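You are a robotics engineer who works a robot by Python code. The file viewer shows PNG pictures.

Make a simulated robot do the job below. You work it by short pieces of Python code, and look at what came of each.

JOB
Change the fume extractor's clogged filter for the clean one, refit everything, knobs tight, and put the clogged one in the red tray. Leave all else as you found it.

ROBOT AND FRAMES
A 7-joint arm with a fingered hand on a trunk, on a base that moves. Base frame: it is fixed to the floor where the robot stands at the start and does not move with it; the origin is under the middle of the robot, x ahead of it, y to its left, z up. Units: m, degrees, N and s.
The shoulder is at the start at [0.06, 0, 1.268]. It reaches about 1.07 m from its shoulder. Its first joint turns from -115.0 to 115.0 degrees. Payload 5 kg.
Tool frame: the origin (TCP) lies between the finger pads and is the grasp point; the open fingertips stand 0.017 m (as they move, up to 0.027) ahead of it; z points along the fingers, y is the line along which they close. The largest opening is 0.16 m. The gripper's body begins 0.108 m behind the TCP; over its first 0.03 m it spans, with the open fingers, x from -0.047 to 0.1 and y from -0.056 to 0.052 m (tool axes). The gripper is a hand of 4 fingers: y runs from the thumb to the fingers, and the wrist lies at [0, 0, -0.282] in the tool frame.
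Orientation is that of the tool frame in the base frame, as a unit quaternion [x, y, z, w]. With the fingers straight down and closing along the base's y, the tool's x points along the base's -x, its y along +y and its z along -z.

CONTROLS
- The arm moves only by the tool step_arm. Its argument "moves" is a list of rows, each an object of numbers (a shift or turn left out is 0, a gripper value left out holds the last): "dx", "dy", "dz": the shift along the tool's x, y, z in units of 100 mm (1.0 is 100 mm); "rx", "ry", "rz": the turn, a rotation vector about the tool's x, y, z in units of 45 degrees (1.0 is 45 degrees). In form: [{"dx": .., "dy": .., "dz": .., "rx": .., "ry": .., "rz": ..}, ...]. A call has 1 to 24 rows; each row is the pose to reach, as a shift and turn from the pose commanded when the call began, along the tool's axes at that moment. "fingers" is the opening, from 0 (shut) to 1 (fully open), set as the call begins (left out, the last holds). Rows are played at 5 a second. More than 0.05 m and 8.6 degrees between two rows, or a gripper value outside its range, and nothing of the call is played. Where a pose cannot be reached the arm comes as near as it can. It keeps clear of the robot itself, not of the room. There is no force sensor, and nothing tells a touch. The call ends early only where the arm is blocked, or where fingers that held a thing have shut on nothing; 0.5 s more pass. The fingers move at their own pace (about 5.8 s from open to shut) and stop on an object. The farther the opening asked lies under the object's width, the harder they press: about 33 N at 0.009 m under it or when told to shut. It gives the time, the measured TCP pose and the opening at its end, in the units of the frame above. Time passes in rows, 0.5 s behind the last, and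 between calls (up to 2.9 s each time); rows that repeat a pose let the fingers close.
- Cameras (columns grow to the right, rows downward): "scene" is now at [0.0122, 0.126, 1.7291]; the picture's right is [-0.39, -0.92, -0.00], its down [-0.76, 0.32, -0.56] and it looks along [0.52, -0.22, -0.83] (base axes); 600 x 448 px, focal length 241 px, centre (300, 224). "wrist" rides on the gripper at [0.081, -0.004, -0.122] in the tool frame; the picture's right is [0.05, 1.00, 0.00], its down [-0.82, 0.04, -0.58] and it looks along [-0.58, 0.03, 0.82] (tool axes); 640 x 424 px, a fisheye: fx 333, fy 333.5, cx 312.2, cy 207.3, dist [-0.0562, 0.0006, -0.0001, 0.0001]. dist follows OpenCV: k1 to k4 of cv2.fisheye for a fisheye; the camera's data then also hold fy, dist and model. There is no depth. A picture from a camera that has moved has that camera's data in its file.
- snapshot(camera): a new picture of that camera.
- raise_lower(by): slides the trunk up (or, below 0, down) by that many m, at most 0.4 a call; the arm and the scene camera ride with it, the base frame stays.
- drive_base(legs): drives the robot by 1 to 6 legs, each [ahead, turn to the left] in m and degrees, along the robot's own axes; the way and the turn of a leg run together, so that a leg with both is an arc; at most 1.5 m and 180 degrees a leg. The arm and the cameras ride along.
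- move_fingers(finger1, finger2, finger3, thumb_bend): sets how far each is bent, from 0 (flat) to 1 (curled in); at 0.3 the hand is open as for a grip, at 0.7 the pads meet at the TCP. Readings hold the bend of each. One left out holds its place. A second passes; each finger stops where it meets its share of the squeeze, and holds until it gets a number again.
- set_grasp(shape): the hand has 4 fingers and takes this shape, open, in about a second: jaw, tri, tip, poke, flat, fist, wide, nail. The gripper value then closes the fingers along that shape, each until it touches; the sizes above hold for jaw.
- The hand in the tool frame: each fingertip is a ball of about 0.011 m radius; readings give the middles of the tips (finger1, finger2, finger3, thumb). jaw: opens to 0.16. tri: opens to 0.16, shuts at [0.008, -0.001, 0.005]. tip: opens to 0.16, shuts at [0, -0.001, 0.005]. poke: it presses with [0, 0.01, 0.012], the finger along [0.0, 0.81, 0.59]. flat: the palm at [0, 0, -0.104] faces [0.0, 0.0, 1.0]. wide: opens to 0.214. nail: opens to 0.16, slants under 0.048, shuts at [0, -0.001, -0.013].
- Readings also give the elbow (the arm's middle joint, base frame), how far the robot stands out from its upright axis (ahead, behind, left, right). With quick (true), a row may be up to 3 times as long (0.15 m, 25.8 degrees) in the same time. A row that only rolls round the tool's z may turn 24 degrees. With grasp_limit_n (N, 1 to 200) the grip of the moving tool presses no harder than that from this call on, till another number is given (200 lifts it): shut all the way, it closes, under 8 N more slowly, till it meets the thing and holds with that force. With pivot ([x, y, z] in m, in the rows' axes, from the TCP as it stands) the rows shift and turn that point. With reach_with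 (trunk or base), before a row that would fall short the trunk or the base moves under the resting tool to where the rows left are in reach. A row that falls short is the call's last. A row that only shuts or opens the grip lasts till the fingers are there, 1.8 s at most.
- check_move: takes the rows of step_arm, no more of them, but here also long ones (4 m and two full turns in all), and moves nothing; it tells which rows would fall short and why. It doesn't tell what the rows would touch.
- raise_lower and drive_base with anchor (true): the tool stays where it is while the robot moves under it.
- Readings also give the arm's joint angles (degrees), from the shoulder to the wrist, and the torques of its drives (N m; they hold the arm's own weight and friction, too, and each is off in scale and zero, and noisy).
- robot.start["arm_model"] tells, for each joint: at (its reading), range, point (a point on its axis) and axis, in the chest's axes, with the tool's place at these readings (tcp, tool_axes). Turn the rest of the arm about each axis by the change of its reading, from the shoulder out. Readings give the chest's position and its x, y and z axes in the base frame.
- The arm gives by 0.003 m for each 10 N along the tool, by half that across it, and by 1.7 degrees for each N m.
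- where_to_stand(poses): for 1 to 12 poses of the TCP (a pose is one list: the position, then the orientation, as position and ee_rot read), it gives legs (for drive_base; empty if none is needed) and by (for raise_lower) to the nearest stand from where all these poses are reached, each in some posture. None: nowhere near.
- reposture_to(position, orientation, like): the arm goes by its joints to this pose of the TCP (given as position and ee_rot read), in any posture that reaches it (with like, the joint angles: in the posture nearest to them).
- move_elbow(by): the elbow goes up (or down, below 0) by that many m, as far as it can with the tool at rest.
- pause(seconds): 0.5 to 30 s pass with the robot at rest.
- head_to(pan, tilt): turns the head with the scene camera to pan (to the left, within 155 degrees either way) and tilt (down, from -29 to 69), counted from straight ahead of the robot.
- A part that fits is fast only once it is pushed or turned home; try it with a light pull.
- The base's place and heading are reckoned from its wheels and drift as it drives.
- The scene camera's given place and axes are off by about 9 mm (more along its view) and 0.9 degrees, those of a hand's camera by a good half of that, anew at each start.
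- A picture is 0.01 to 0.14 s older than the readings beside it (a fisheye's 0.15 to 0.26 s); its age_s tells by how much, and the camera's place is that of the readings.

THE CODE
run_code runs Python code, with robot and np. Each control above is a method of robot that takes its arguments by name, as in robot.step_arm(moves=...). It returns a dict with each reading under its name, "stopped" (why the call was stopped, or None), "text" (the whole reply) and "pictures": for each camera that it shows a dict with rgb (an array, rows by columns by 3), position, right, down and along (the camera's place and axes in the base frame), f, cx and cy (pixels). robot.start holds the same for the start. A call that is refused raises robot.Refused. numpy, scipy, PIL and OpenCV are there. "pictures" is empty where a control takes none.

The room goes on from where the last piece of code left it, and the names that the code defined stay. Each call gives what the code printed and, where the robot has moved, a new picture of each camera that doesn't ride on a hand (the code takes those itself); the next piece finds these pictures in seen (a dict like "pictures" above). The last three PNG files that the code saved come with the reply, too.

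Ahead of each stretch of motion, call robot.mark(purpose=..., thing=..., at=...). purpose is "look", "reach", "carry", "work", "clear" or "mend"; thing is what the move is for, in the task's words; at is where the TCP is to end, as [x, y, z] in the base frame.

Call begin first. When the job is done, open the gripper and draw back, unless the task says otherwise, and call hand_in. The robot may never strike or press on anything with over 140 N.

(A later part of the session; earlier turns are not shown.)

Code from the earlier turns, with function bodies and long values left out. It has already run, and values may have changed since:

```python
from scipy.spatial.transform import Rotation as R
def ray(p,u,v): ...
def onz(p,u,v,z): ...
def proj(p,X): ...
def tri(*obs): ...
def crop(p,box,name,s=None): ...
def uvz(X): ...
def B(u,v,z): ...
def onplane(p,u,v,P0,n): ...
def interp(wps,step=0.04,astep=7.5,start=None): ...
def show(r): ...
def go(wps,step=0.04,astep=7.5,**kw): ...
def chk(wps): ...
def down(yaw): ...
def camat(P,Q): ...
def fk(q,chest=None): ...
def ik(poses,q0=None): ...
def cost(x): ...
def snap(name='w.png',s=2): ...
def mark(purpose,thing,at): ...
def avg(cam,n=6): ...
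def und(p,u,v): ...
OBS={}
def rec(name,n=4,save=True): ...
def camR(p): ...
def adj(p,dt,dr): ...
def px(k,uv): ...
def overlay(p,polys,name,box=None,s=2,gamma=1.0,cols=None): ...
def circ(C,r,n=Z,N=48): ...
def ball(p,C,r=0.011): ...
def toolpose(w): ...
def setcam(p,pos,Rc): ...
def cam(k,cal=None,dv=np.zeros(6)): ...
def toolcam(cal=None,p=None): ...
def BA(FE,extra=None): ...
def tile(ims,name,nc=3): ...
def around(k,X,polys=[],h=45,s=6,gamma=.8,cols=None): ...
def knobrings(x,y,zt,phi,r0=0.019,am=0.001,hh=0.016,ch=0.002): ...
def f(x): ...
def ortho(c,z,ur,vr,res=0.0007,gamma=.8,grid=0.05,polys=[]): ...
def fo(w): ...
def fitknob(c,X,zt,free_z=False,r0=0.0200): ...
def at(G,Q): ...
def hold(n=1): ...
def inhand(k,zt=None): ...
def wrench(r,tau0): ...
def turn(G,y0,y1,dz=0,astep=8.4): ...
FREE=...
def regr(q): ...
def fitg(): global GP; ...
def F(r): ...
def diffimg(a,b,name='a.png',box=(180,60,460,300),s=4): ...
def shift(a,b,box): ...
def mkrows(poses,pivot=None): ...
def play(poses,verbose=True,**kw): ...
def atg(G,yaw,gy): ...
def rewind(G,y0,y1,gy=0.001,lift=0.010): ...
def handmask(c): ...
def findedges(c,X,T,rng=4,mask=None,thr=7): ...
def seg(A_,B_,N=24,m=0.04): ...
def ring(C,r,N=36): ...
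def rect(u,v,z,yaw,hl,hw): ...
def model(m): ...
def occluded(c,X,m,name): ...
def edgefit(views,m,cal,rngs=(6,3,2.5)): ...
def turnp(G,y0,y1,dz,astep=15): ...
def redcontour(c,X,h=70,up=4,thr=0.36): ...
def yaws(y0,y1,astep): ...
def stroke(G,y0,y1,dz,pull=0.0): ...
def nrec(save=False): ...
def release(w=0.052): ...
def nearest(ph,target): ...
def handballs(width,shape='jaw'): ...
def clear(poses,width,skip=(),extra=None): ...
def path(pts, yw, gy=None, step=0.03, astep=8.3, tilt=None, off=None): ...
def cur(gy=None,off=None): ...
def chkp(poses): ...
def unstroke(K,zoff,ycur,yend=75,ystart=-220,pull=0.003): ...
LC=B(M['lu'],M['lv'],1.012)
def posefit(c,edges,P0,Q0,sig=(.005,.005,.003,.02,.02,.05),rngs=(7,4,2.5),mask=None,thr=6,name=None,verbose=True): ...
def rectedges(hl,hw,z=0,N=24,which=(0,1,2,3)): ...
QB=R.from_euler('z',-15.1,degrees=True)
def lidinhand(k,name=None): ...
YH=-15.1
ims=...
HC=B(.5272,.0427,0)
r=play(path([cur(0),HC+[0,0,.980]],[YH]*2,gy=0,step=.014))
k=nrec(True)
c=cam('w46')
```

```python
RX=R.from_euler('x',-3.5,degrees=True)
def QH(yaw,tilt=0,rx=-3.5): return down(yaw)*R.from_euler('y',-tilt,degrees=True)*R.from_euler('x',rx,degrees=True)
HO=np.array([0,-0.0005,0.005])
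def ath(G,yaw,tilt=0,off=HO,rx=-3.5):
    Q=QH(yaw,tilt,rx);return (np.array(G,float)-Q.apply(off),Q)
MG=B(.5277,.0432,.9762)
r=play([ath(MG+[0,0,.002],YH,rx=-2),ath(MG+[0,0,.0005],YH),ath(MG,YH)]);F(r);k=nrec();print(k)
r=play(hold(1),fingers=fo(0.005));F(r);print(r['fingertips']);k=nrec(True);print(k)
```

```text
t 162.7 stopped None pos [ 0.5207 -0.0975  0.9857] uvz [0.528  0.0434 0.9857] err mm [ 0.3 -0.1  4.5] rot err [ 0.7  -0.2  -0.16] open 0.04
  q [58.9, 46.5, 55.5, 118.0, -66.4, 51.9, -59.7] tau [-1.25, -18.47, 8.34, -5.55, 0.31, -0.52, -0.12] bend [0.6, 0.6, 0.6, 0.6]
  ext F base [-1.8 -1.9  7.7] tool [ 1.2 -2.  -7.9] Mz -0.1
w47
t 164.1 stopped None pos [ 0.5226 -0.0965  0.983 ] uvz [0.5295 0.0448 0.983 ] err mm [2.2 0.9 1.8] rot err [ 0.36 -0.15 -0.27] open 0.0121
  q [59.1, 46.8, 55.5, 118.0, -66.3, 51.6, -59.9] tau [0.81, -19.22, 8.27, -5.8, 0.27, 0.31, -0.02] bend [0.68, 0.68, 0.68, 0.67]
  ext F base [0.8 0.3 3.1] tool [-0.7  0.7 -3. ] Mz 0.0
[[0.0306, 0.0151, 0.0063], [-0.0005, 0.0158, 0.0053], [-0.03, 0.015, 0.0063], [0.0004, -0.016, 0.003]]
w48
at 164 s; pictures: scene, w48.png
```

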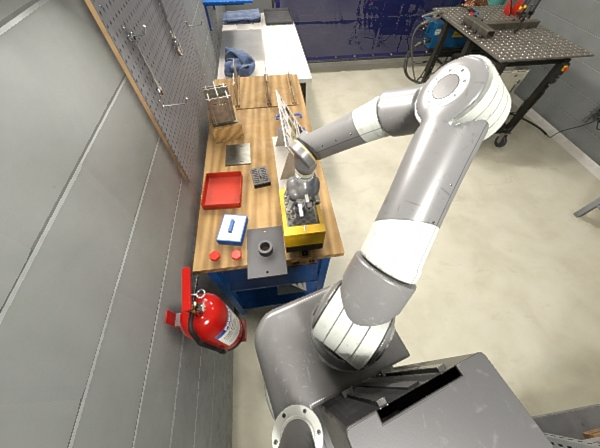

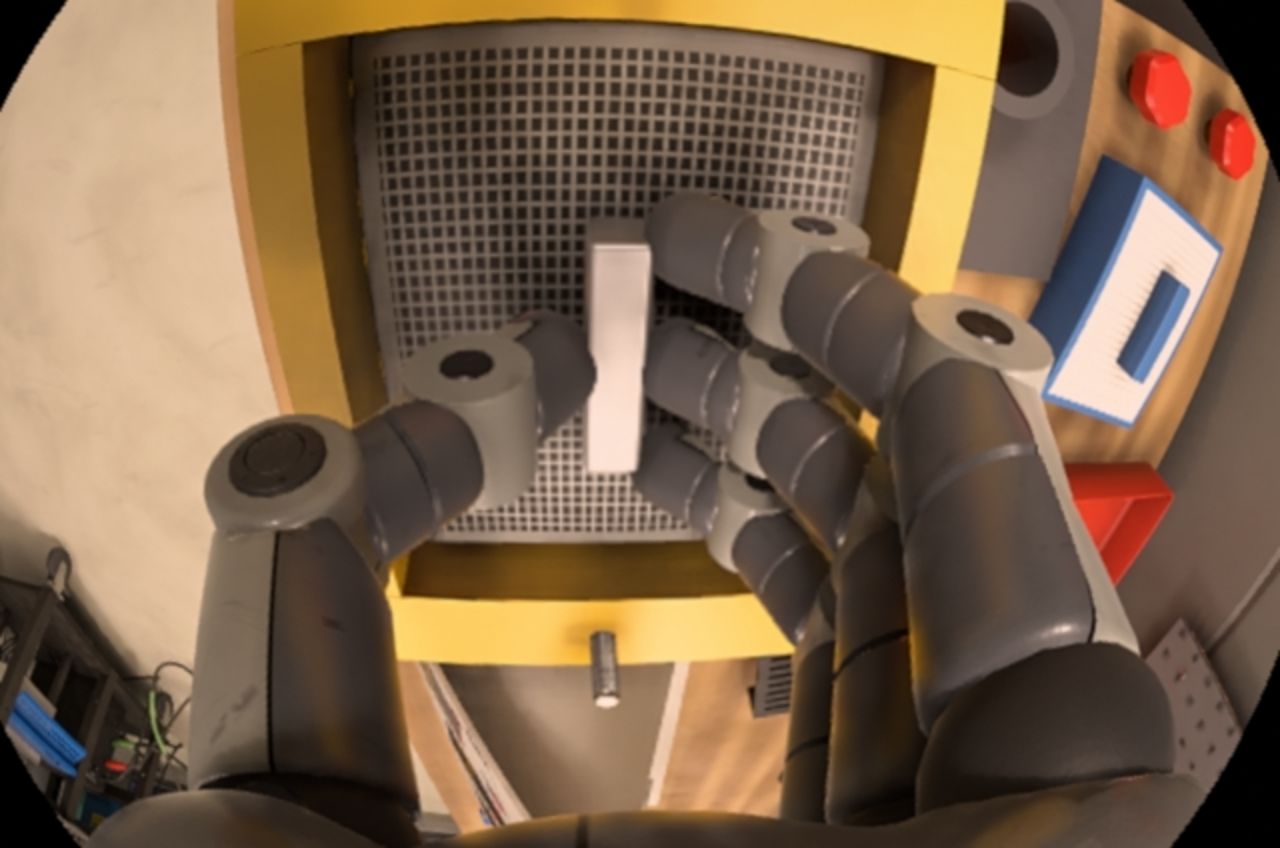

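```python
MP=B(.69,.205,.866);mark('carry','mesh',MP+[0,0,.005])
r=play([ath(MG+[0,0,dz],YH) for dz in (.003,.006,.010,.015,.021,.028,.036,.045,.054,.060,.062)]);F(r);print(r['fingertips']);k=nrec(True);print(k)
around(cam('s'+k[1:]),LC,h=50,s=10).save('a.png')
```

```text
t 166.8 stopped None pos [ 0.52   -0.0983  1.0424] uvz [0.5275 0.0424 1.0424] err mm [-0.4 -0.9 -0.8] rot err [ 0.36 -0.16 -0.16] open 0.012
  q [63.7, 41.0, 61.9, 117.5, -60.0, 57.6, -67.0] tau [-0.13, -19.41, 9.1, -7.93, 0.17, 0.08, 0.04] bend [0.68, 0.68, 0.68, 0.67]
  ext F base [-0.1 -0.  -0.4] tool [ 0.1 -0.1  0.4] Mz 0.04
[[0.0306, 0.0151, 0.0063], [-0.0005, 0.0158, 0.0053], [-0.03, 0.015, 0.0063], [0.0004, -0.016, 0.003]]
w49
at 167 s; pictures: scene, w49.png, a.png
```

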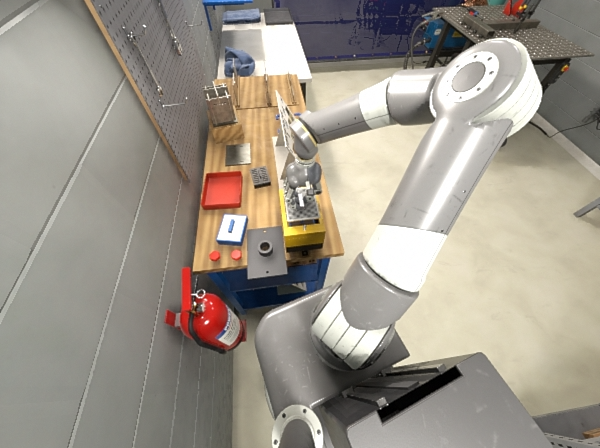

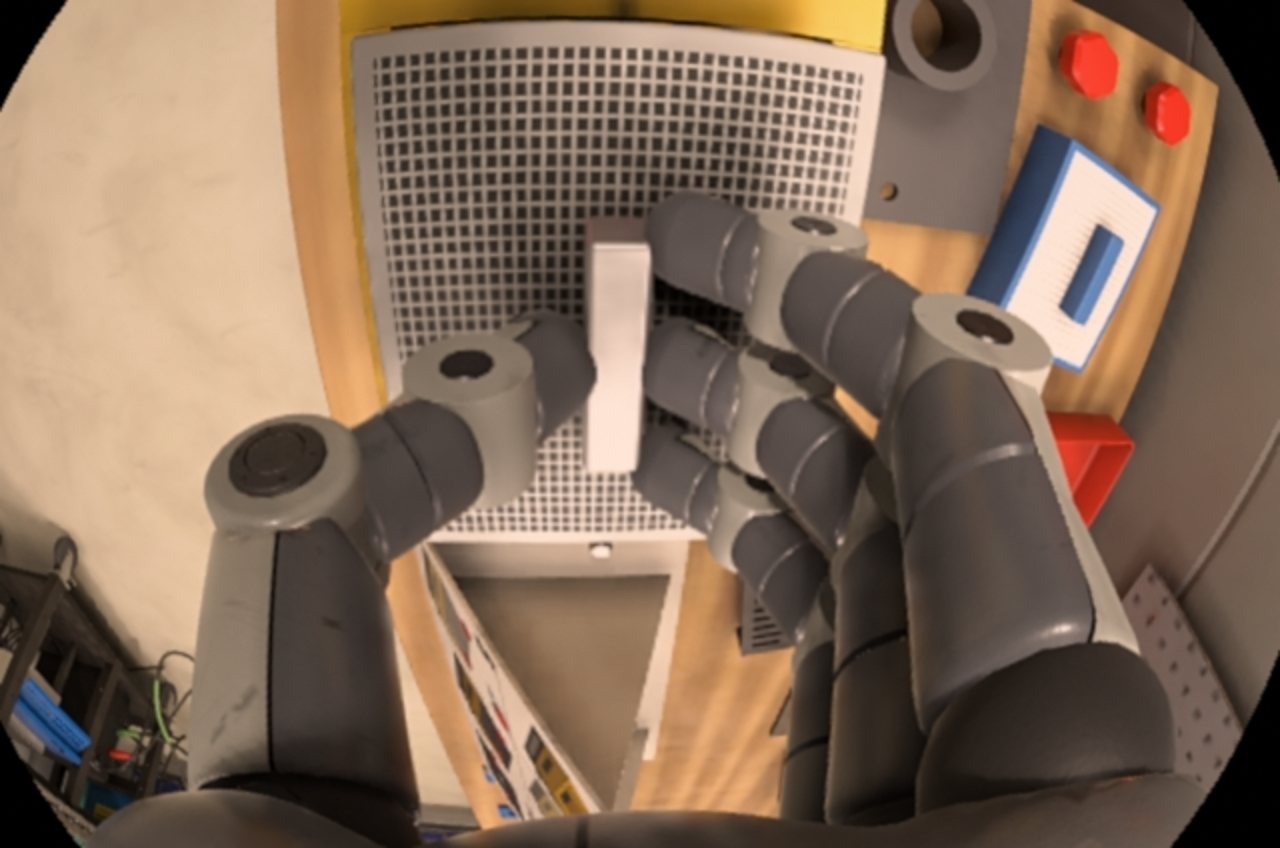

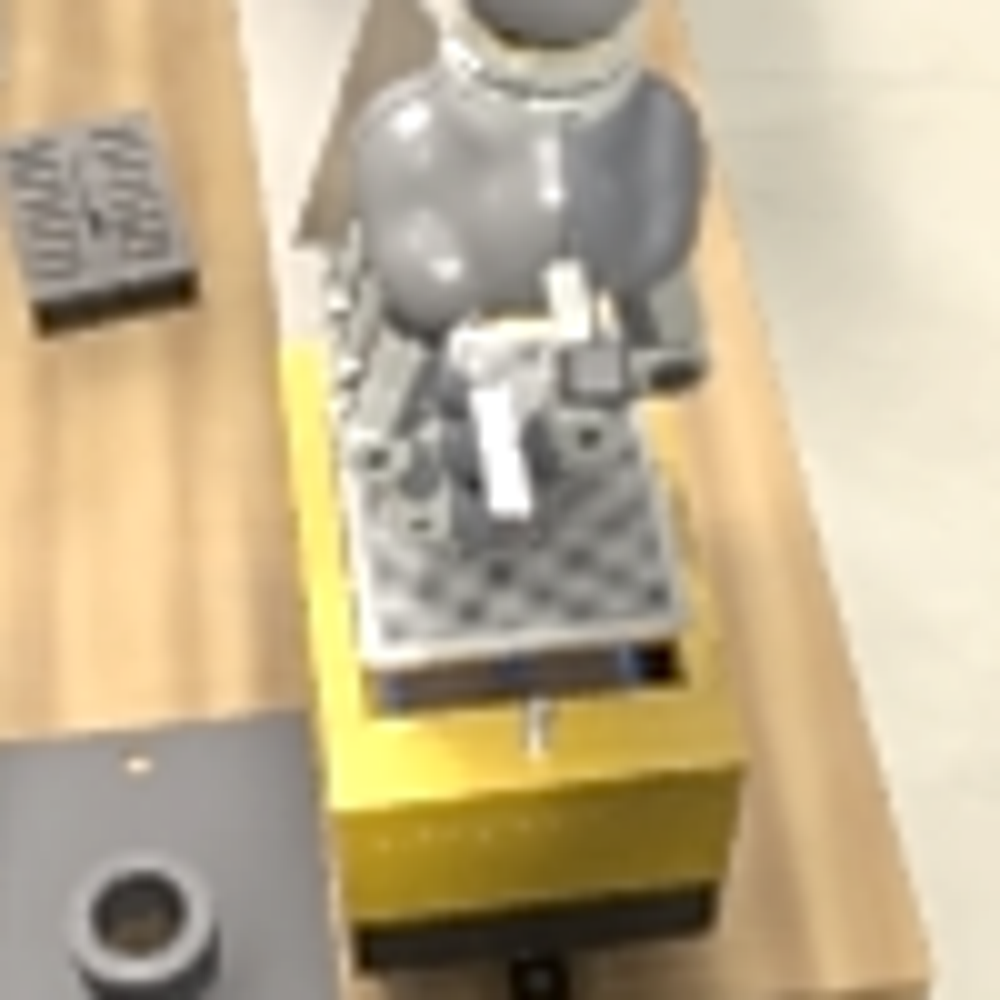

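```python
c=cam('w48')
for z in (.964,.966): print([uvz(onz(c,u/2,v/2,z))[:2].round(4).tolist() for u,v in [(352,39),(885,56),(605,541)]])
MESHE=rectedges(.0725,.0575)+rectedges(.030,.006,.016,N=8)
def inh(k,E,P0,Q0,name=None,**kw): return posefit(toolcam(p=OBS[k]),E,np.array(P0,float),Q0,mask=handmask(OBS[k]),name=name,**kw)
for k in ('w48','w49'):
    MH=inh(k,MESHE,[0,0,.018],QH(YH).inv()*QB,'a.png');P,Q=cam(k)['tp'];print(uvz(P+Q.apply(MH[0])),(Q*MH[1]).as_euler('zyx',degrees=True))
def pathh(pts,yw,off,tilt=None,rx=-3.5,**kw):
    out=[]
    for P,Q in path(pts,yw,off=np.zeros(3),tilt=tilt,**kw):
        Q=Q*R.from_euler('x',rx,degrees=True);out.append((P-Q.apply(off),Q))
    return out
MP=B(.692,.212,.853)
ps=pathh([cur(off=MH[0]),B(.55,.13,1.035),B(.62,.205,1.02),B(.68,.214,.95),MP+[0,0,.03]],[YH]*5,MH[0],step=.025)
print(len(ps),clear(ps,.012),clear([ath(MP,YH,off=MH[0])],.035));chkp(ps+[ath(MP,YH,off=MH[0])])
```

```text
[[0.4551, -0.0142], [0.4537, 0.1027], [0.6013, 0.0458]]
[[0.455, -0.0135], [0.4537, 0.1017], [0.5992, 0.0456]]
fit n 63 inl 58 med 0.11 P [ 0.003  -0.0003  0.016 ] dRot [-0.04 -0.02  0.15]
[0.5258 0.0449 0.967 ] [-14.7641  -0.1402  -0.3721]
fit n 63 inl 58 med 0.23 P [ 0.0023 -0.0005  0.016 ] dRot [-0.58  0.54 -0.05]
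[0.5251 0.0429 1.0266] [-15.0257   0.536   -0.7129]
17 {'housing': 0.035, 'clean': 0.064, 'grey': 0.044, 'trayN': 0.042, 'trayF': 0.038} {'housing': 0.049, 'clean': 0.056, 'grey': 0.044, 'trayN': 0.022, 'trayF': 0.018}
every row is in reach
at 167 s; pictures: scene, a.png
```

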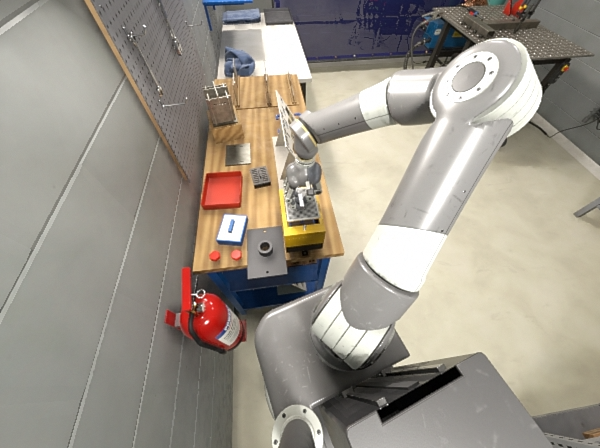

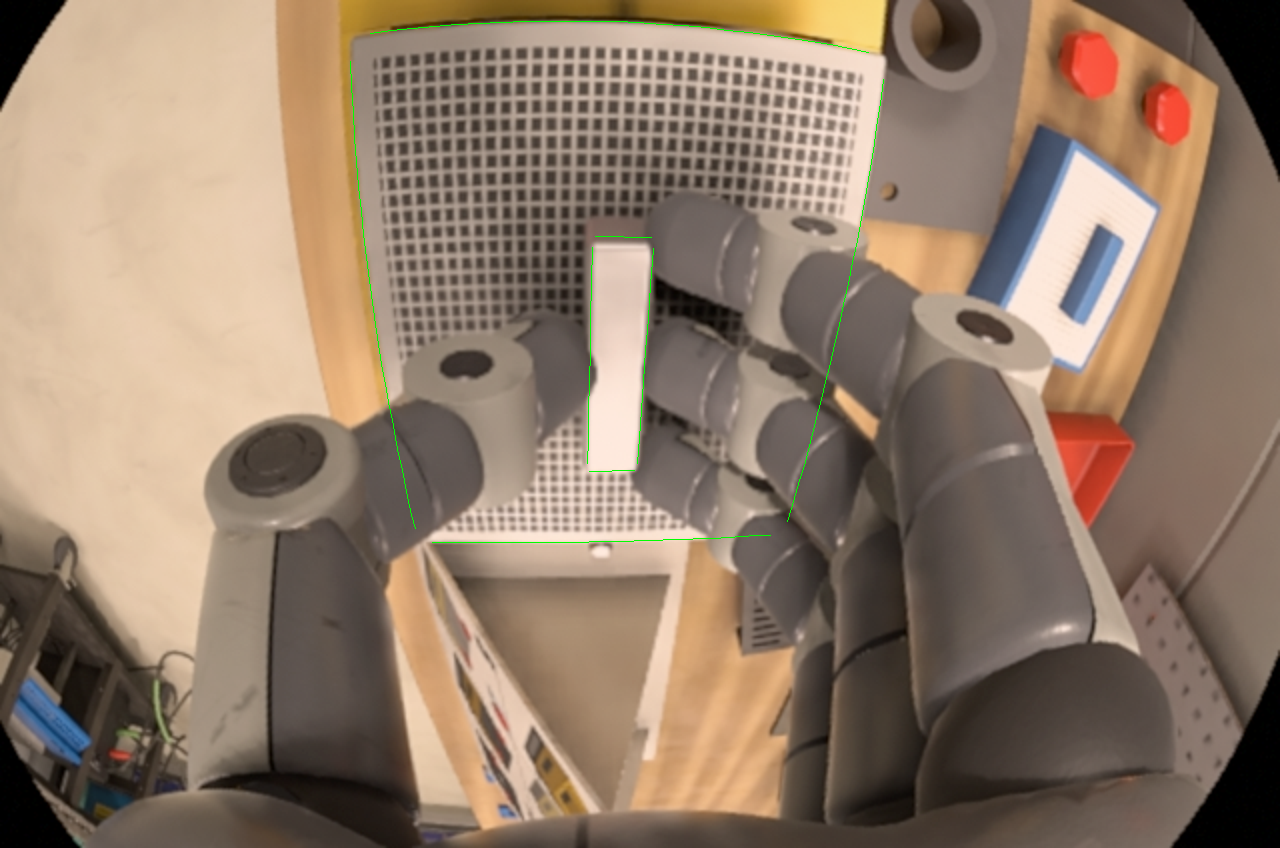

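```python
MO=np.array([0.0015,-0.0005,0.017]);MP=B(.692,.210,.8555)
ps=pathh([cur(off=MO),B(.55,.13,1.035),B(.62,.205,1.02),B(.68,.213,.95),MP+[0,0,.025]],[YH]*5,MO,step=.025)[:-2]
ps+=[ath(MP+[0,0,dz],YH,off=MO) for dz in (.024,.014,.007,.003,.001,0)]
mark('carry','mesh',MP+[0,0,.017]);r=play(ps);F(r);k=nrec(True);print(k)
```

```text
t 171.2 stopped None pos [0.7245 0.0184 0.8739] uvz [0.694  0.2089 0.8739] err mm [ 0.3 -0.6  1.4] rot err [ 0.24 -0.15 -0.04] open 0.011
  q [25.7, 72.5, 45.3, 74.2, -69.4, 62.4, -63.2] tau [-0.24, -27.91, 8.14, -6.78, -0.01, -0.3, -0.14] bend [0.68, 0.68, 0.68, 0.67]
  ext F base [-1.8  0.1  7.8] tool [ 1.7  0.1 -7.8] Mz -0.11
w50
at 171 s; pictures: scene, w50.png
```

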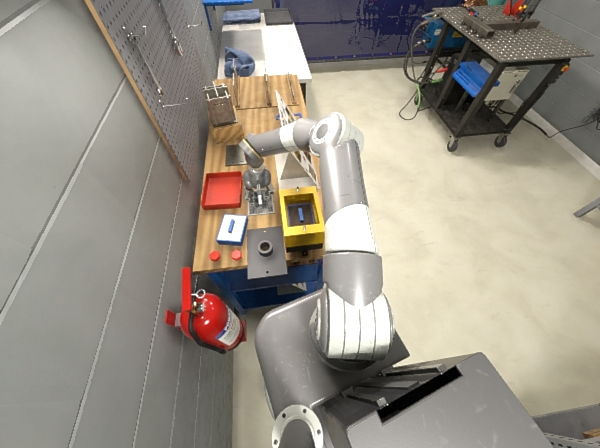

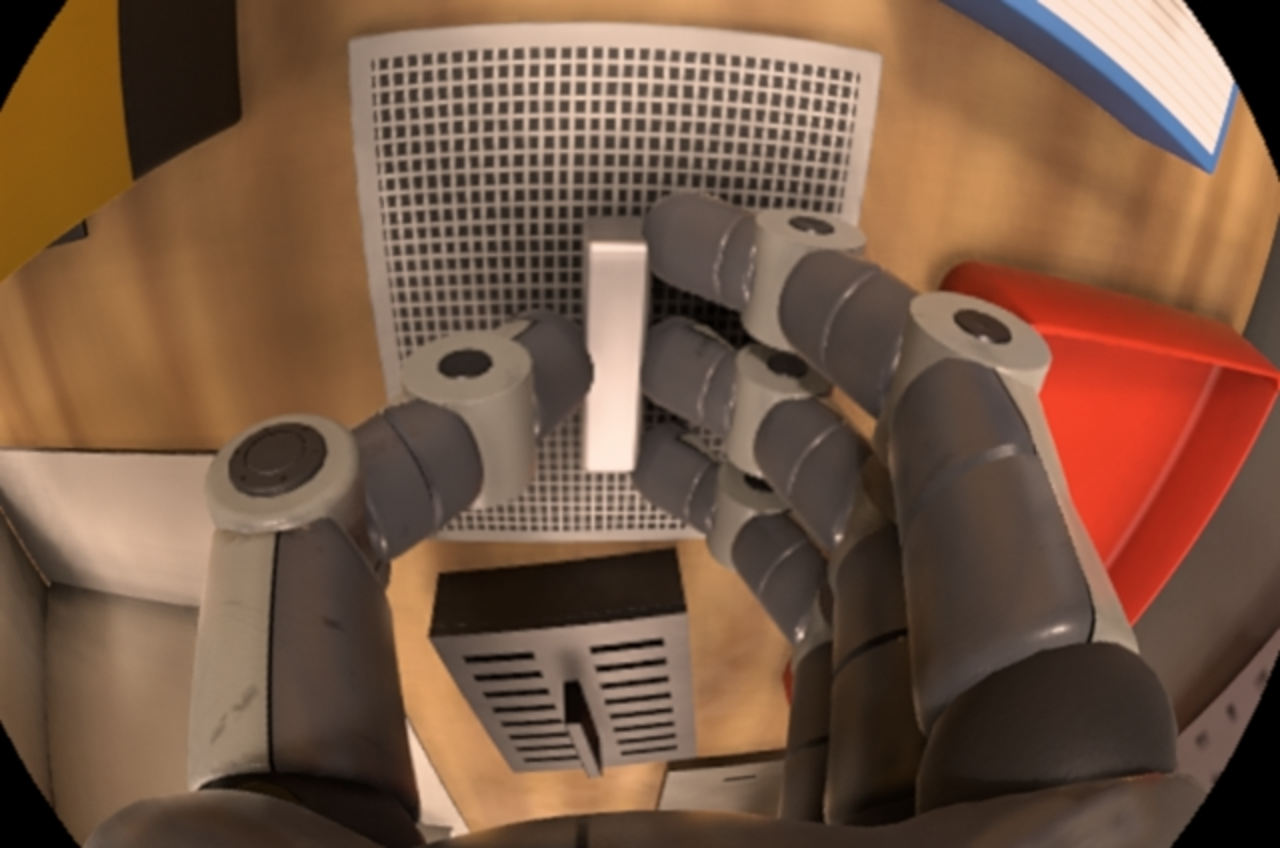

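```python
mark('clear','mesh',MP+[0,0,.08])
r=play([ath(MP+[0,0,dz],YH,off=MO) for dz in (.002,.003,.0035,.004,.004)],fingers=fo(.026));F(r);k=nrec();print(k)
assert r['opening']>.02
MH2=inh(k,MESHE,[0.002,0,.019],QH(YH).inv()*QB);P,Q=cam(k)['tp'];MESHP=P+Q.apply(MH2[0]);MESHQ=Q*MH2[1];print(uvz(MESHP),MESHQ.as_euler('zyx',degrees=True))
c0=cur(off=HO)
ps=pathh([c0,c0+[0,0,.04],B(.65,.205,.99),B(.58,.13,1.045),HC+[0,0,1.03]],[YH]*5,HO,tilt=[0,0,1,2,3],step=.028)
print(len(ps),clear(ps,.026))
if chkp(ps):
    mark('reach','clogged filter',HC+[0,0,.957]);r=play(ps);FREE.append((r['joint angles'],r['joint torques']));fitg();k=nrec(True);print(k,r['fingertips'])
```

```text
t 172.5 stopped None pos [0.7243 0.0194 0.8763] uvz [0.6935 0.2098 0.8763] err mm [ 0.1  0.4 -0.2] rot err [ 0.24 -0.15 -0.04] open 0.0287
  q [25.7, 72.3, 45.3, 74.3, -69.2, 62.5, -63.3] tau [0.33, -30.84, 9.48, -7.33, 0.12, 0.28, -0.04] bend [0.63, 0.63, 0.63, 0.62]
  ext F base [0.3 0.8 1.4] tool [-0.1  0.9 -1.3] Mz -0.02
w51
fit n 82 inl 78 med 0.21 P [ 0.0021 -0.0016  0.0176] dRot [0.2  0.47 0.23]
[0.6919 0.2089 0.8587] [-14.7528   0.3038   0.002 ]
16 {'housing': 0.024, 'clean': 0.059, 'grey': 0.044, 'trayN': 0.033, 'trayF': 0.03}
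every row is in reach
t 176.0 stopped None pos [ 0.5184 -0.0981  1.0352] uvz [0.5259 0.0422 1.0352] err mm [-1.2 -0.4  0.2] rot err [ 0.01  0.23 -0.05] open 0.0243
  q [65.0, 40.7, 62.1, 120.1, -61.8, 53.0, -63.2] tau [-0.28, -18.63, 8.74, -8.37, 0.08, 0.1, -0.06] bend [0.63, 0.63, 0.63, 0.64]
grav res [0.3698 0.4535 0.2373 0.2156 0.0464 0.0618 0.0336]
w52 [[0.0298, 0.0244, 0.0064], [0.0003, 0.0228, 0.0067], [-0.0298, 0.0231, 0.0072], [-0.0002, -0.0262, 0.0039]]
at 176 s; pictures: scene, w52.png
```

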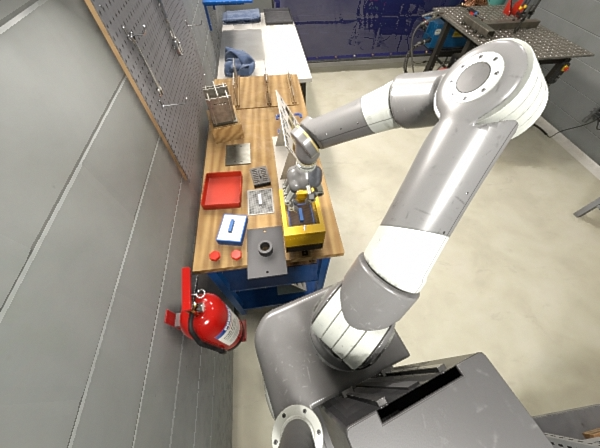

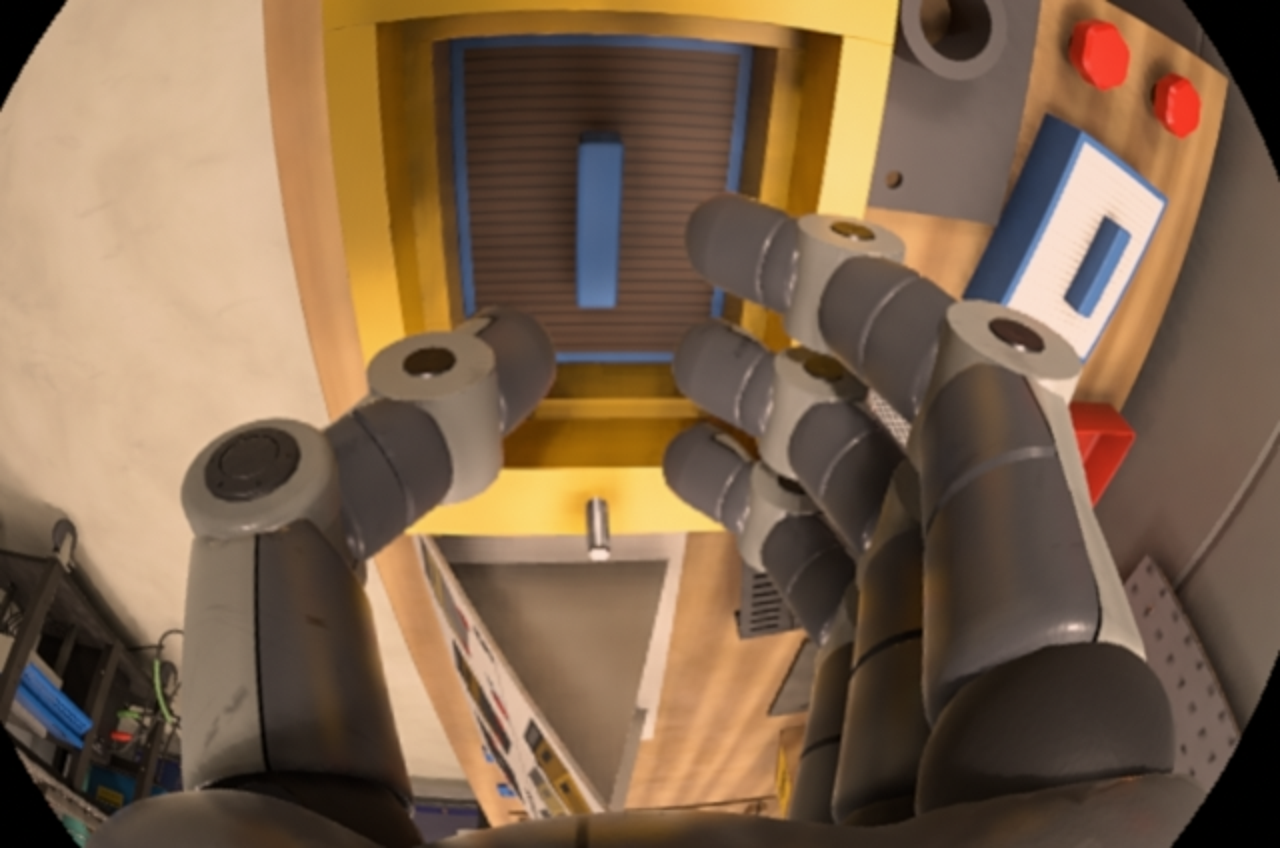

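```python
c=cam('w52')
for n,uvs,zs in [('pocket',[(376,23),(841,36),(597,467),(323,28),(893,44),(597,535),(597,506)],(.987,)),('ledge',[(409,20),(802,30),(600,14),(600,417)],(.955,.958,.961)),('inner',[(433,41),(778,49),(600,35),(600,398)],(.958,)),('filter',[(452,42),(753,48),(458,180),(738,180),(600,362)],(.932,.936,.94)),('hbase',[(582,133),(619,133)],(.932,.936,.94)),('handle',[(580,142),(622,142),(615,307),(578,307)],(.95,.954,.958))]:
    for z in zs: print(n,z,[uvz(onz(c,u/2,v/2,z))[:2].round(4).tolist() for u,v in uvs])
tc=toolcam()
for n,uv,x in [('f1 dip',(852,231),.042),('f1 dip out',(905,250),.042),('f1 mid out',(950,303),.033),('f1 pip',(1016,334),.043),('th dip',(429,362),.013),('th dip out',(368,378),.013),('th mid out',(330,422),.003),('th pip',(252,462),.014)]:
    print(n,onplane(tc,uv[0]/2,uv[1]/2,np.array([x,0,0]),np.array([1.,0,0])))
FILE=rectedges(.064,.049)+rectedges(.030,.007,.018,N=8)
ims=[]
for k in ('w22','w24','w35','w36'):
    cc=cam(k);Q=R.from_euler('z',-15.3-12.2,degrees=True);P=B(.5455,.3275,.8855)
    ims.append(around(cc,P,[P+Q.apply(e[0]) for e in FILE],h=100,s=4))
tile(ims,'a.png',2)
```

```text
pocket 0.987 [[0.4514, -0.018], [0.4507, 0.1002], [0.5983, 0.0423], [0.4507, -0.0327], [0.4498, 0.1157], [0.6337, 0.0432], [0.6177, 0.0428]]
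ledge 0.955 [[0.4534, -0.0172], [0.4525, 0.1001], [0.4537, 0.0392], [0.6018, 0.0447]]
ledge 0.958 [[0.4532, -0.0164], [0.4524, 0.0991], [0.4535, 0.0391], [0.5994, 0.0445]]
ledge 0.961 [[0.4531, -0.0157], [0.4523, 0.0981], [0.4533, 0.039], [0.597, 0.0443]]
inner 0.958 [[0.4607, -0.0092], [0.4598, 0.0923], [0.4601, 0.0394], [0.5905, 0.0443]]
filter 0.932 [[0.4639, -0.0082], [0.4629, 0.0915], [0.5146, -0.0072], [0.5127, 0.0915], [0.5919, 0.0453]]
filter 0.936 [[0.4635, -0.0074], [0.4626, 0.0904], [0.5133, -0.0065], [0.5114, 0.0905], [0.5892, 0.0451]]
filter 0.94 [[0.4631, -0.0067], [0.4622, 0.0893], [0.512, -0.0058], [0.5101, 0.0894], [0.5865, 0.0448]]
hbase 0.932 [[0.4978, 0.0358], [0.4975, 0.0483]]
hbase 0.936 [[0.4968, 0.0357], [0.4965, 0.048]]
hbase 0.94 [[0.4958, 0.0357], [0.4955, 0.0477]]
handle 0.95 [[0.4964, 0.035], [0.4961, 0.0481], [0.5564, 0.0487], [0.5566, 0.0357]]
handle 0.954 [[0.4953, 0.0349], [0.495, 0.0478], [0.5542, 0.0484], [0.5543, 0.0357]]
handle 0.958 [[0.4943, 0.0348], [0.494, 0.0475], [0.552, 0.0481], [0.5521, 0.0356]]
f1 dip [ 0.042   0.0412 -0.0148]
f1 dip out [ 0.042   0.0493 -0.0217]
f1 mid out [ 0.033   0.0612 -0.0222]
f1 pip [ 0.043   0.0547 -0.0529]
th dip [ 0.013  -0.0357 -0.018 ]
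th dip out [ 0.013  -0.0465 -0.0241]
th mid out [ 0.003  -0.0565 -0.0249]
th pip [ 0.014  -0.0592 -0.0512]
at 176 s; pictures: a.png
```

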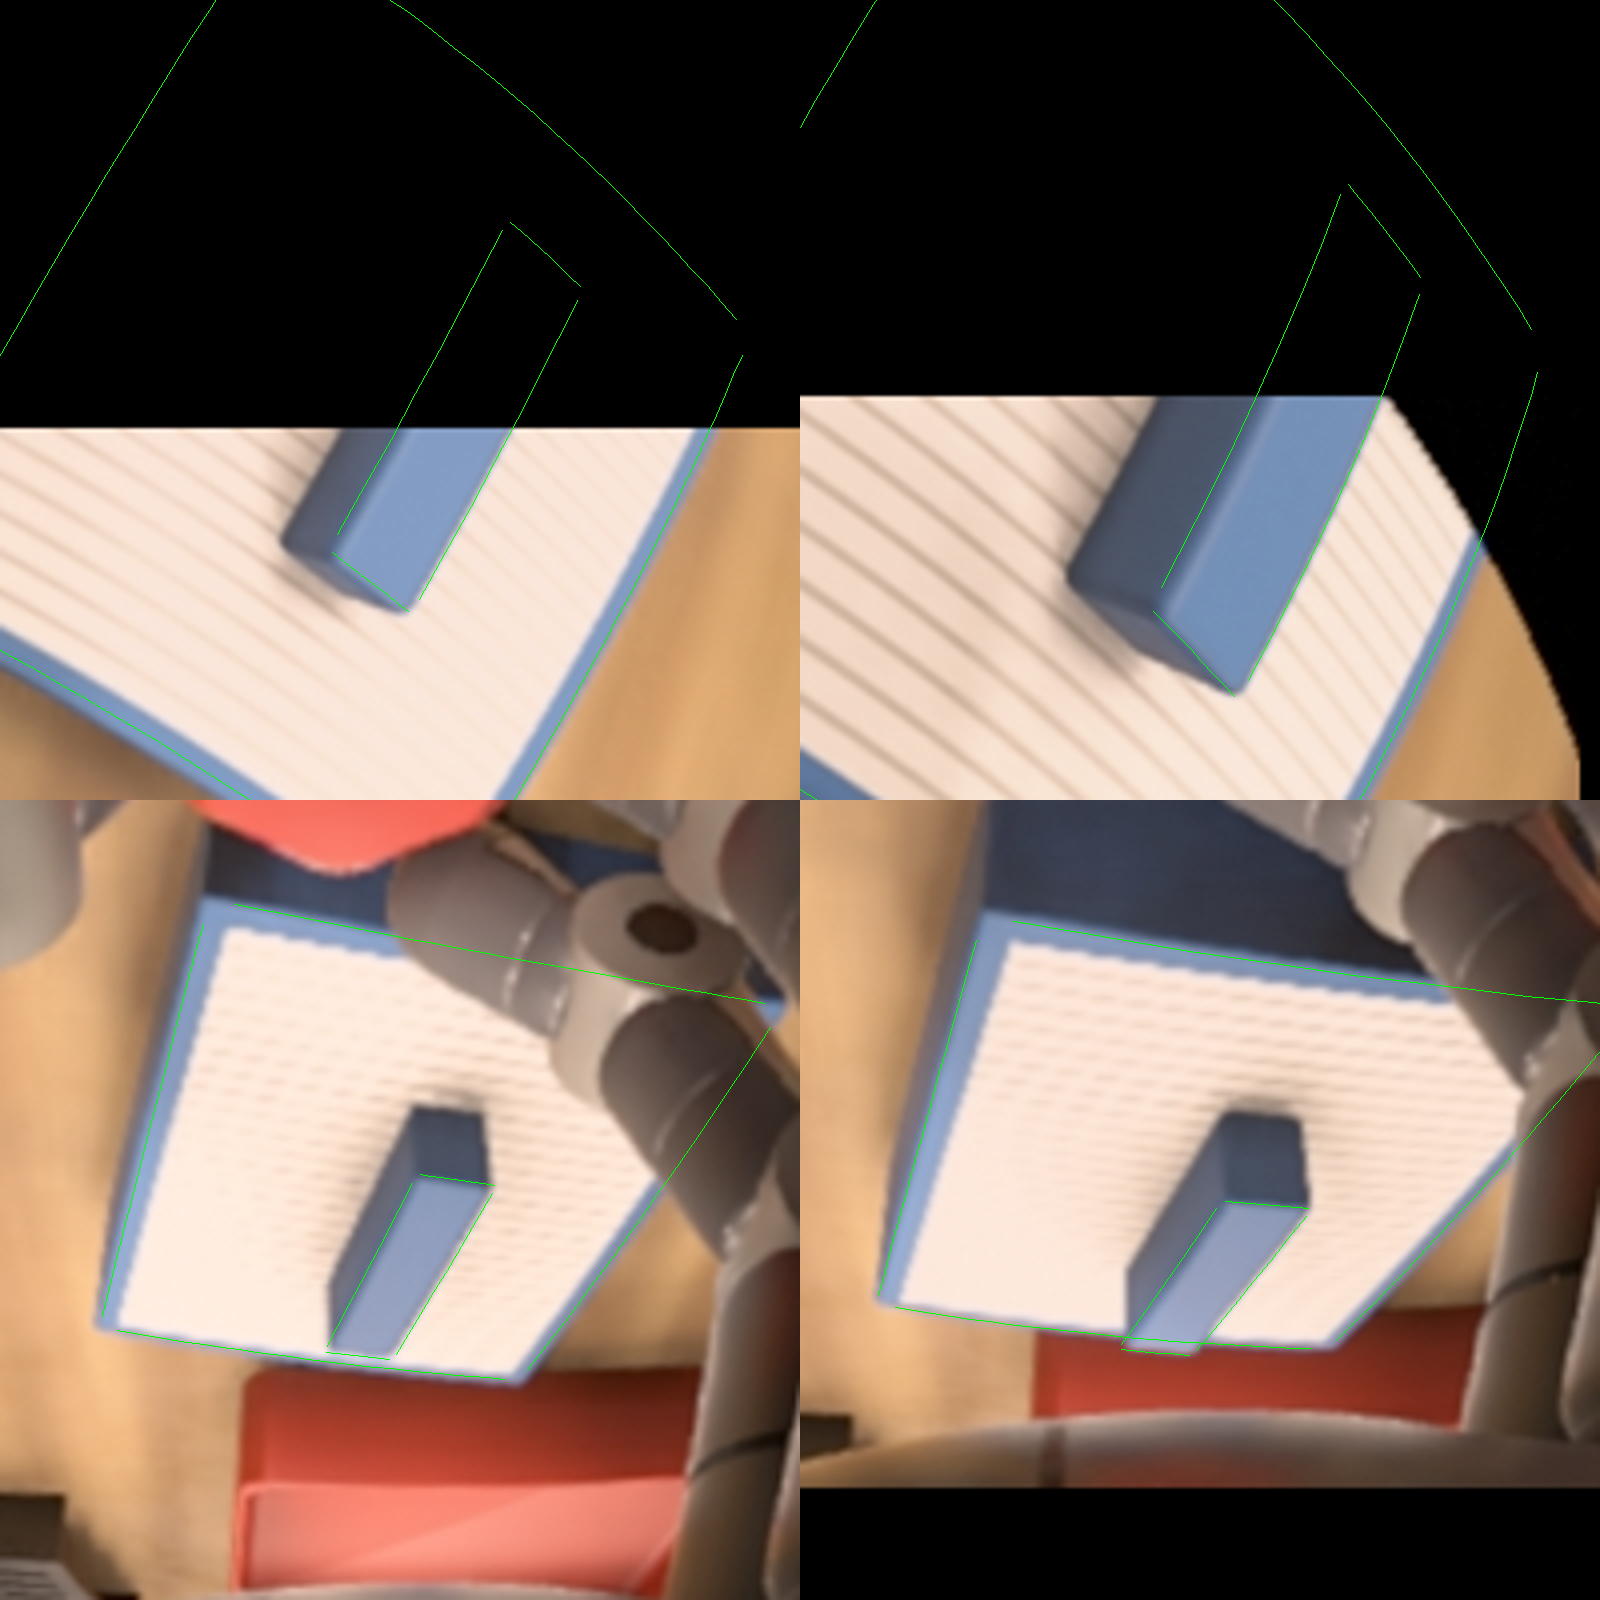

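```python
for uv,t in [((.76,.368),2),((.76,.368),4),((.76,.368),6),((.77,.375),6),((.77,.375),8)]:
    print(uv,t,end=' ');r_=robot.check_move(moves=mkrows([ath(B(.62,.25,1.04),YH,t,rx=0),ath(B(*uv,.96),YH,t,rx=0),ath(B(*uv,.902),YH,t,rx=0)]));print(r_['text'].split('\n')[0])
FG=B(.5265,.0427,.9465);HO2=np.array([0,-0.0005,0.005])
r=play([ath(FG+[0,0,dz],YH,2,rx=rx) for dz,rx in ((.078,-3),(.068,-2),(.056,-1),(.044,0),(.034,0),(.027,0),(.024,0),(.0235,0))],fingers=fo(.018));F(r);k=nrec(True);print(k,r['fingertips'])
```

```text
(0.76, 0.368) 2 every row is in reach
(0.76, 0.368) 4 every row is in reach
(0.76, 0.368) 6 every row is in reach
(0.77, 0.375) 6 every row is in reach
(0.77, 0.375) 8 every row is in reach
t 177.9 stopped None pos [ 0.5198 -0.0974  0.9754] uvz [0.5271 0.0432 0.9754] err mm [ 0.7 -0.2  0.4] rot err [ 0.07 -0.09 -0.15] open 0.0178
  q [55.4, 44.7, 52.3, 119.8, -69.2, 49.1, -54.0] tau [0.58, -20.87, 8.69, -6.0, 0.03, 0.01, 0.01] bend [0.66, 0.66, 0.66, 0.65]
  ext F base [ 0.2 -0.   0.4] tool [-0.2  0.  -0.3] Mz 0.01
w53 [[0.0306, 0.0196, 0.0058], [0.0006, 0.0187, 0.0059], [-0.0302, 0.0189, 0.0063], [0.0011, -0.0209, 0.0038]]
at 178 s; pictures: scene, w53.png
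```

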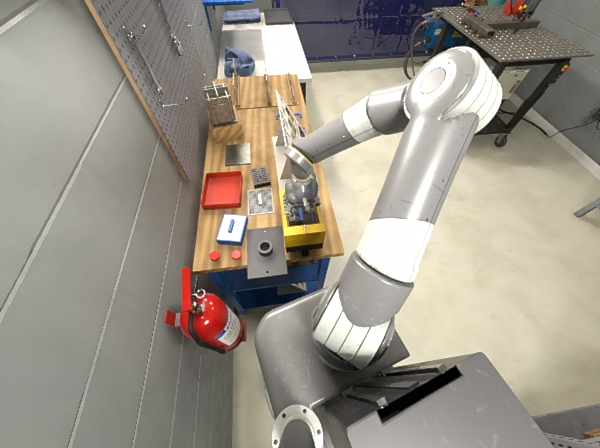

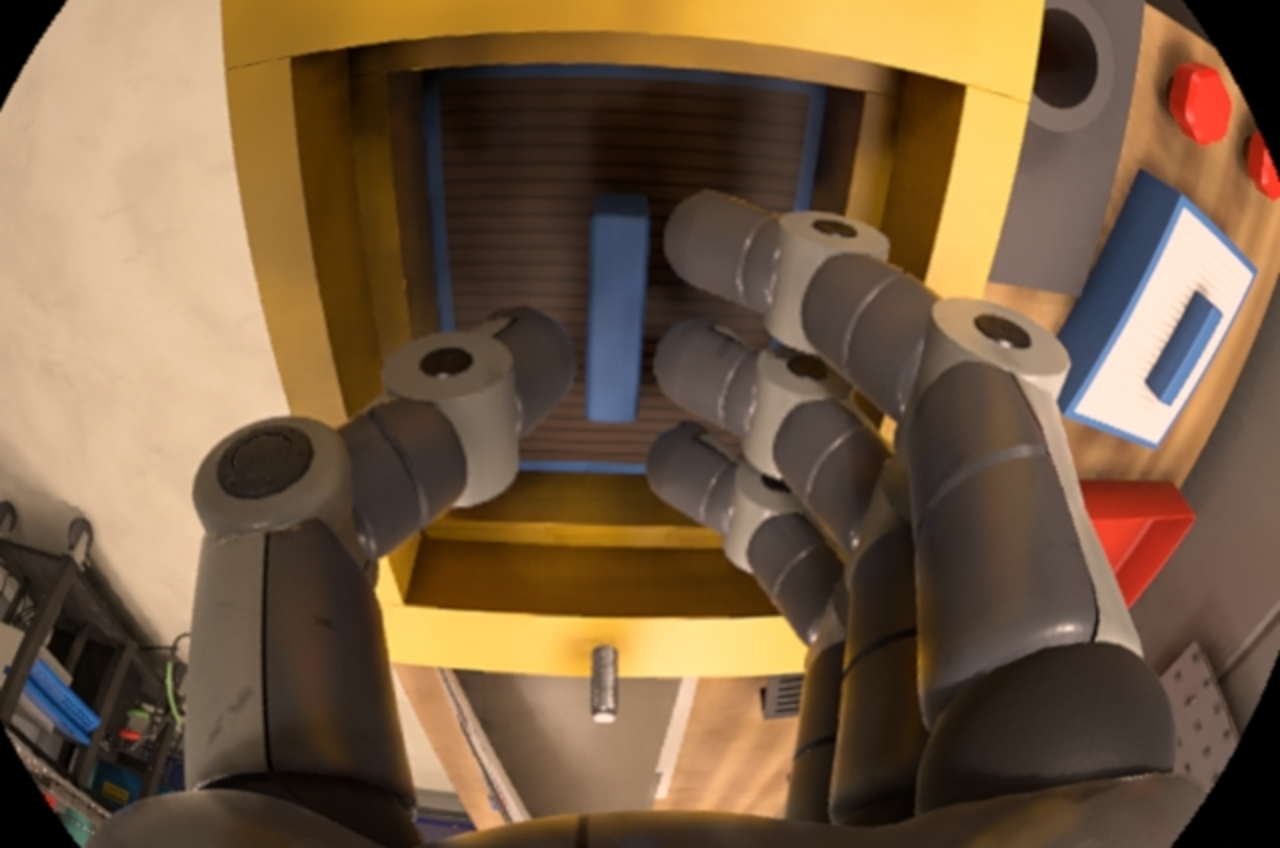

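```python
c=cam('w53')
for n,uvs,zs in [('pocket',[(290,57),(967,86),(404,602),(605,617),(227,69),(1030,102),(605,678),(605,654)],(.987,)),('ledge',[(349,49),(903,72),(600,33),(605,547),(425,538)],(.956,.959)),('inner',[(387,72),(866,92),(600,65),(605,523)],(.958,)),('filter',[(423,72),(828,86),(433,240),(815,170),(600,473)],(.932,.936)),('handle',[(594,213),(649,214),(635,421),(588,420)],(.95,.954))]:
    for z in zs: print(n,z,[uvz(onz(c,u/2,v/2,z))[:2].round(4).tolist() for u,v in uvs])
P,Q=c['tp'];print(Q.inv().apply(np.array([onz(c,u/2,v/2,.953) for u,v in [(594,213),(649,214),(635,421),(588,420)]])-P))
HOUE=rectedges(.1097,.0745,which=(1,2,3))+rectedges(.0738,.0592)
def housefit(k,name=None,mask=None):
    m=handmask(OBS[k]);m=m if mask is None else m|mask
    return posefit(cam(k),HOUE,B(.5267,.0429,.987),QB,sig=(.002,.002,.002,.006,.006,.02),mask=m,name=name,rngs=(5,3,2))
for k in ('w45','w46','w48','w52','w53'): print(k,uvz(housefit(k)[0]))
```

```text
pocket 0.987 [[0.4536, -0.0166], [0.4527, 0.1024], [0.6004, -0.015], [0.6012, 0.0437], [0.4534, -0.0307], [0.452, 0.1173], [0.6371, 0.0447], [0.6216, 0.0442]]
ledge 0.956 [[0.4563, -0.0177], [0.4554, 0.103], [0.4555, 0.0369], [0.6061, 0.0434], [0.6065, -0.0157]]
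ledge 0.959 [[0.456, -0.0164], [0.4552, 0.1017], [0.4553, 0.0369], [0.6027, 0.0434], [0.6031, -0.0145]]
inner 0.958 [[0.4625, -0.0081], [0.4618, 0.094], [0.4624, 0.0372], [0.5927, 0.043]]
filter 0.932 [[0.4665, -0.0075], [0.4651, 0.0936], [0.5139, -0.0071], [0.4887, 0.0934], [0.5961, 0.0411]]
filter 0.936 [[0.466, -0.0063], [0.4646, 0.0923], [0.5122, -0.0059], [0.4876, 0.0921], [0.5924, 0.0411]]
handle 0.95 [[0.499, 0.0371], [0.4986, 0.0498], [0.5594, 0.0502], [0.5597, 0.0371]]
handle 0.954 [[0.4975, 0.0372], [0.4972, 0.0495], [0.5563, 0.0499], [0.5566, 0.0372]]
[[ 0.03   -0.0058  0.0212]
 [ 0.0302  0.0067  0.0212]
 [-0.0293  0.0067  0.0234]
 [-0.0295 -0.0061  0.0234]]
fit n 98 inl 98 med 0.31 P [ 0.5195 -0.0987  0.9899] dRot [ 0.12 -0.01  0.56]
w45 [0.5271 0.0419 0.9899]
fit n 98 inl 94 med 0.3 P [ 0.519  -0.0969  0.9871] dRot [-0.03  0.06  0.29]
w46 [0.5262 0.0435 0.9871]
fit n 95 inl 90 med 0.29 P [ 0.5197 -0.0966  0.9881] dRot [-0.01  0.16  0.32]
w48 [0.5267 0.0439 0.9881]
fit n 91 inl 89 med 0.27 P [ 0.5171 -0.098   0.9869] dRot [0.06 0.2  0.31]
w52 [0.5246 0.0419 0.9869]
fit n 98 inl 92 med 0.28 P [ 0.5195 -0.0971  0.9873] dRot [ 0.04 -0.01  0.34]
w53 [0.5267 0.0434 0.9873]
at 178 s; pictures: none, as the robot has not moved
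```

```python
FG=B(.5265,.0432,.9485)
r=play([ath(FG+[0,0,dz],YH,2,rx=0) for dz in (.019,.014,.009,.005,.002,.0005,0)]);Wr=F(r);k=nrec(True);print(k)
if abs(Wr[2])<6:
    r=play(hold(1),fingers=fo(0.003));F(r);print(r['fingertips']);k=nrec(True);print(k)
```

```text
t 179.6 stopped None pos [ 0.5197 -0.0973  0.9555] uvz [0.527  0.0433 0.9555] err mm [ 0.5 -0.6  2. ] rot err [ 0.1   0.14 -0.04] open 0.0178
  q [54.0, 47.2, 50.4, 119.3, -72.1, 47.9, -51.3] tau [0.69, -20.53, 7.34, -6.11, -0.05, 0.26, -0.05] bend [0.66, 0.66, 0.66, 0.65]
  ext F base [0.1 1.3 2.9] tool [ 0.2  1.3 -2.9] Mz -0.02
w54
t 180.7 stopped None pos [ 0.5199 -0.0974  0.9553] uvz [0.5272 0.0432 0.9553] err mm [ 0.7 -0.7  1.8] rot err [-0.13  0.17 -0.15] open 0.0095
  q [54.1, 47.3, 50.5, 119.3, -72.0, 47.8, -51.5] tau [0.78, -20.34, 7.89, -5.84, -0.09, 0.23, -0.03] bend [0.68, 0.68, 0.68, 0.67]
  ext F base [0.1 1.  2.7] tool [ 0.1  1.  -2.7] Mz -0.02
[[0.0296, 0.014, 0.0059], [0.0001, 0.0139, 0.0062], [-0.0295, 0.0146, 0.0055], [0.0003, -0.0172, 0.0035]]
w55
at 181 s; pictures: scene, w54.png, w55.png
```

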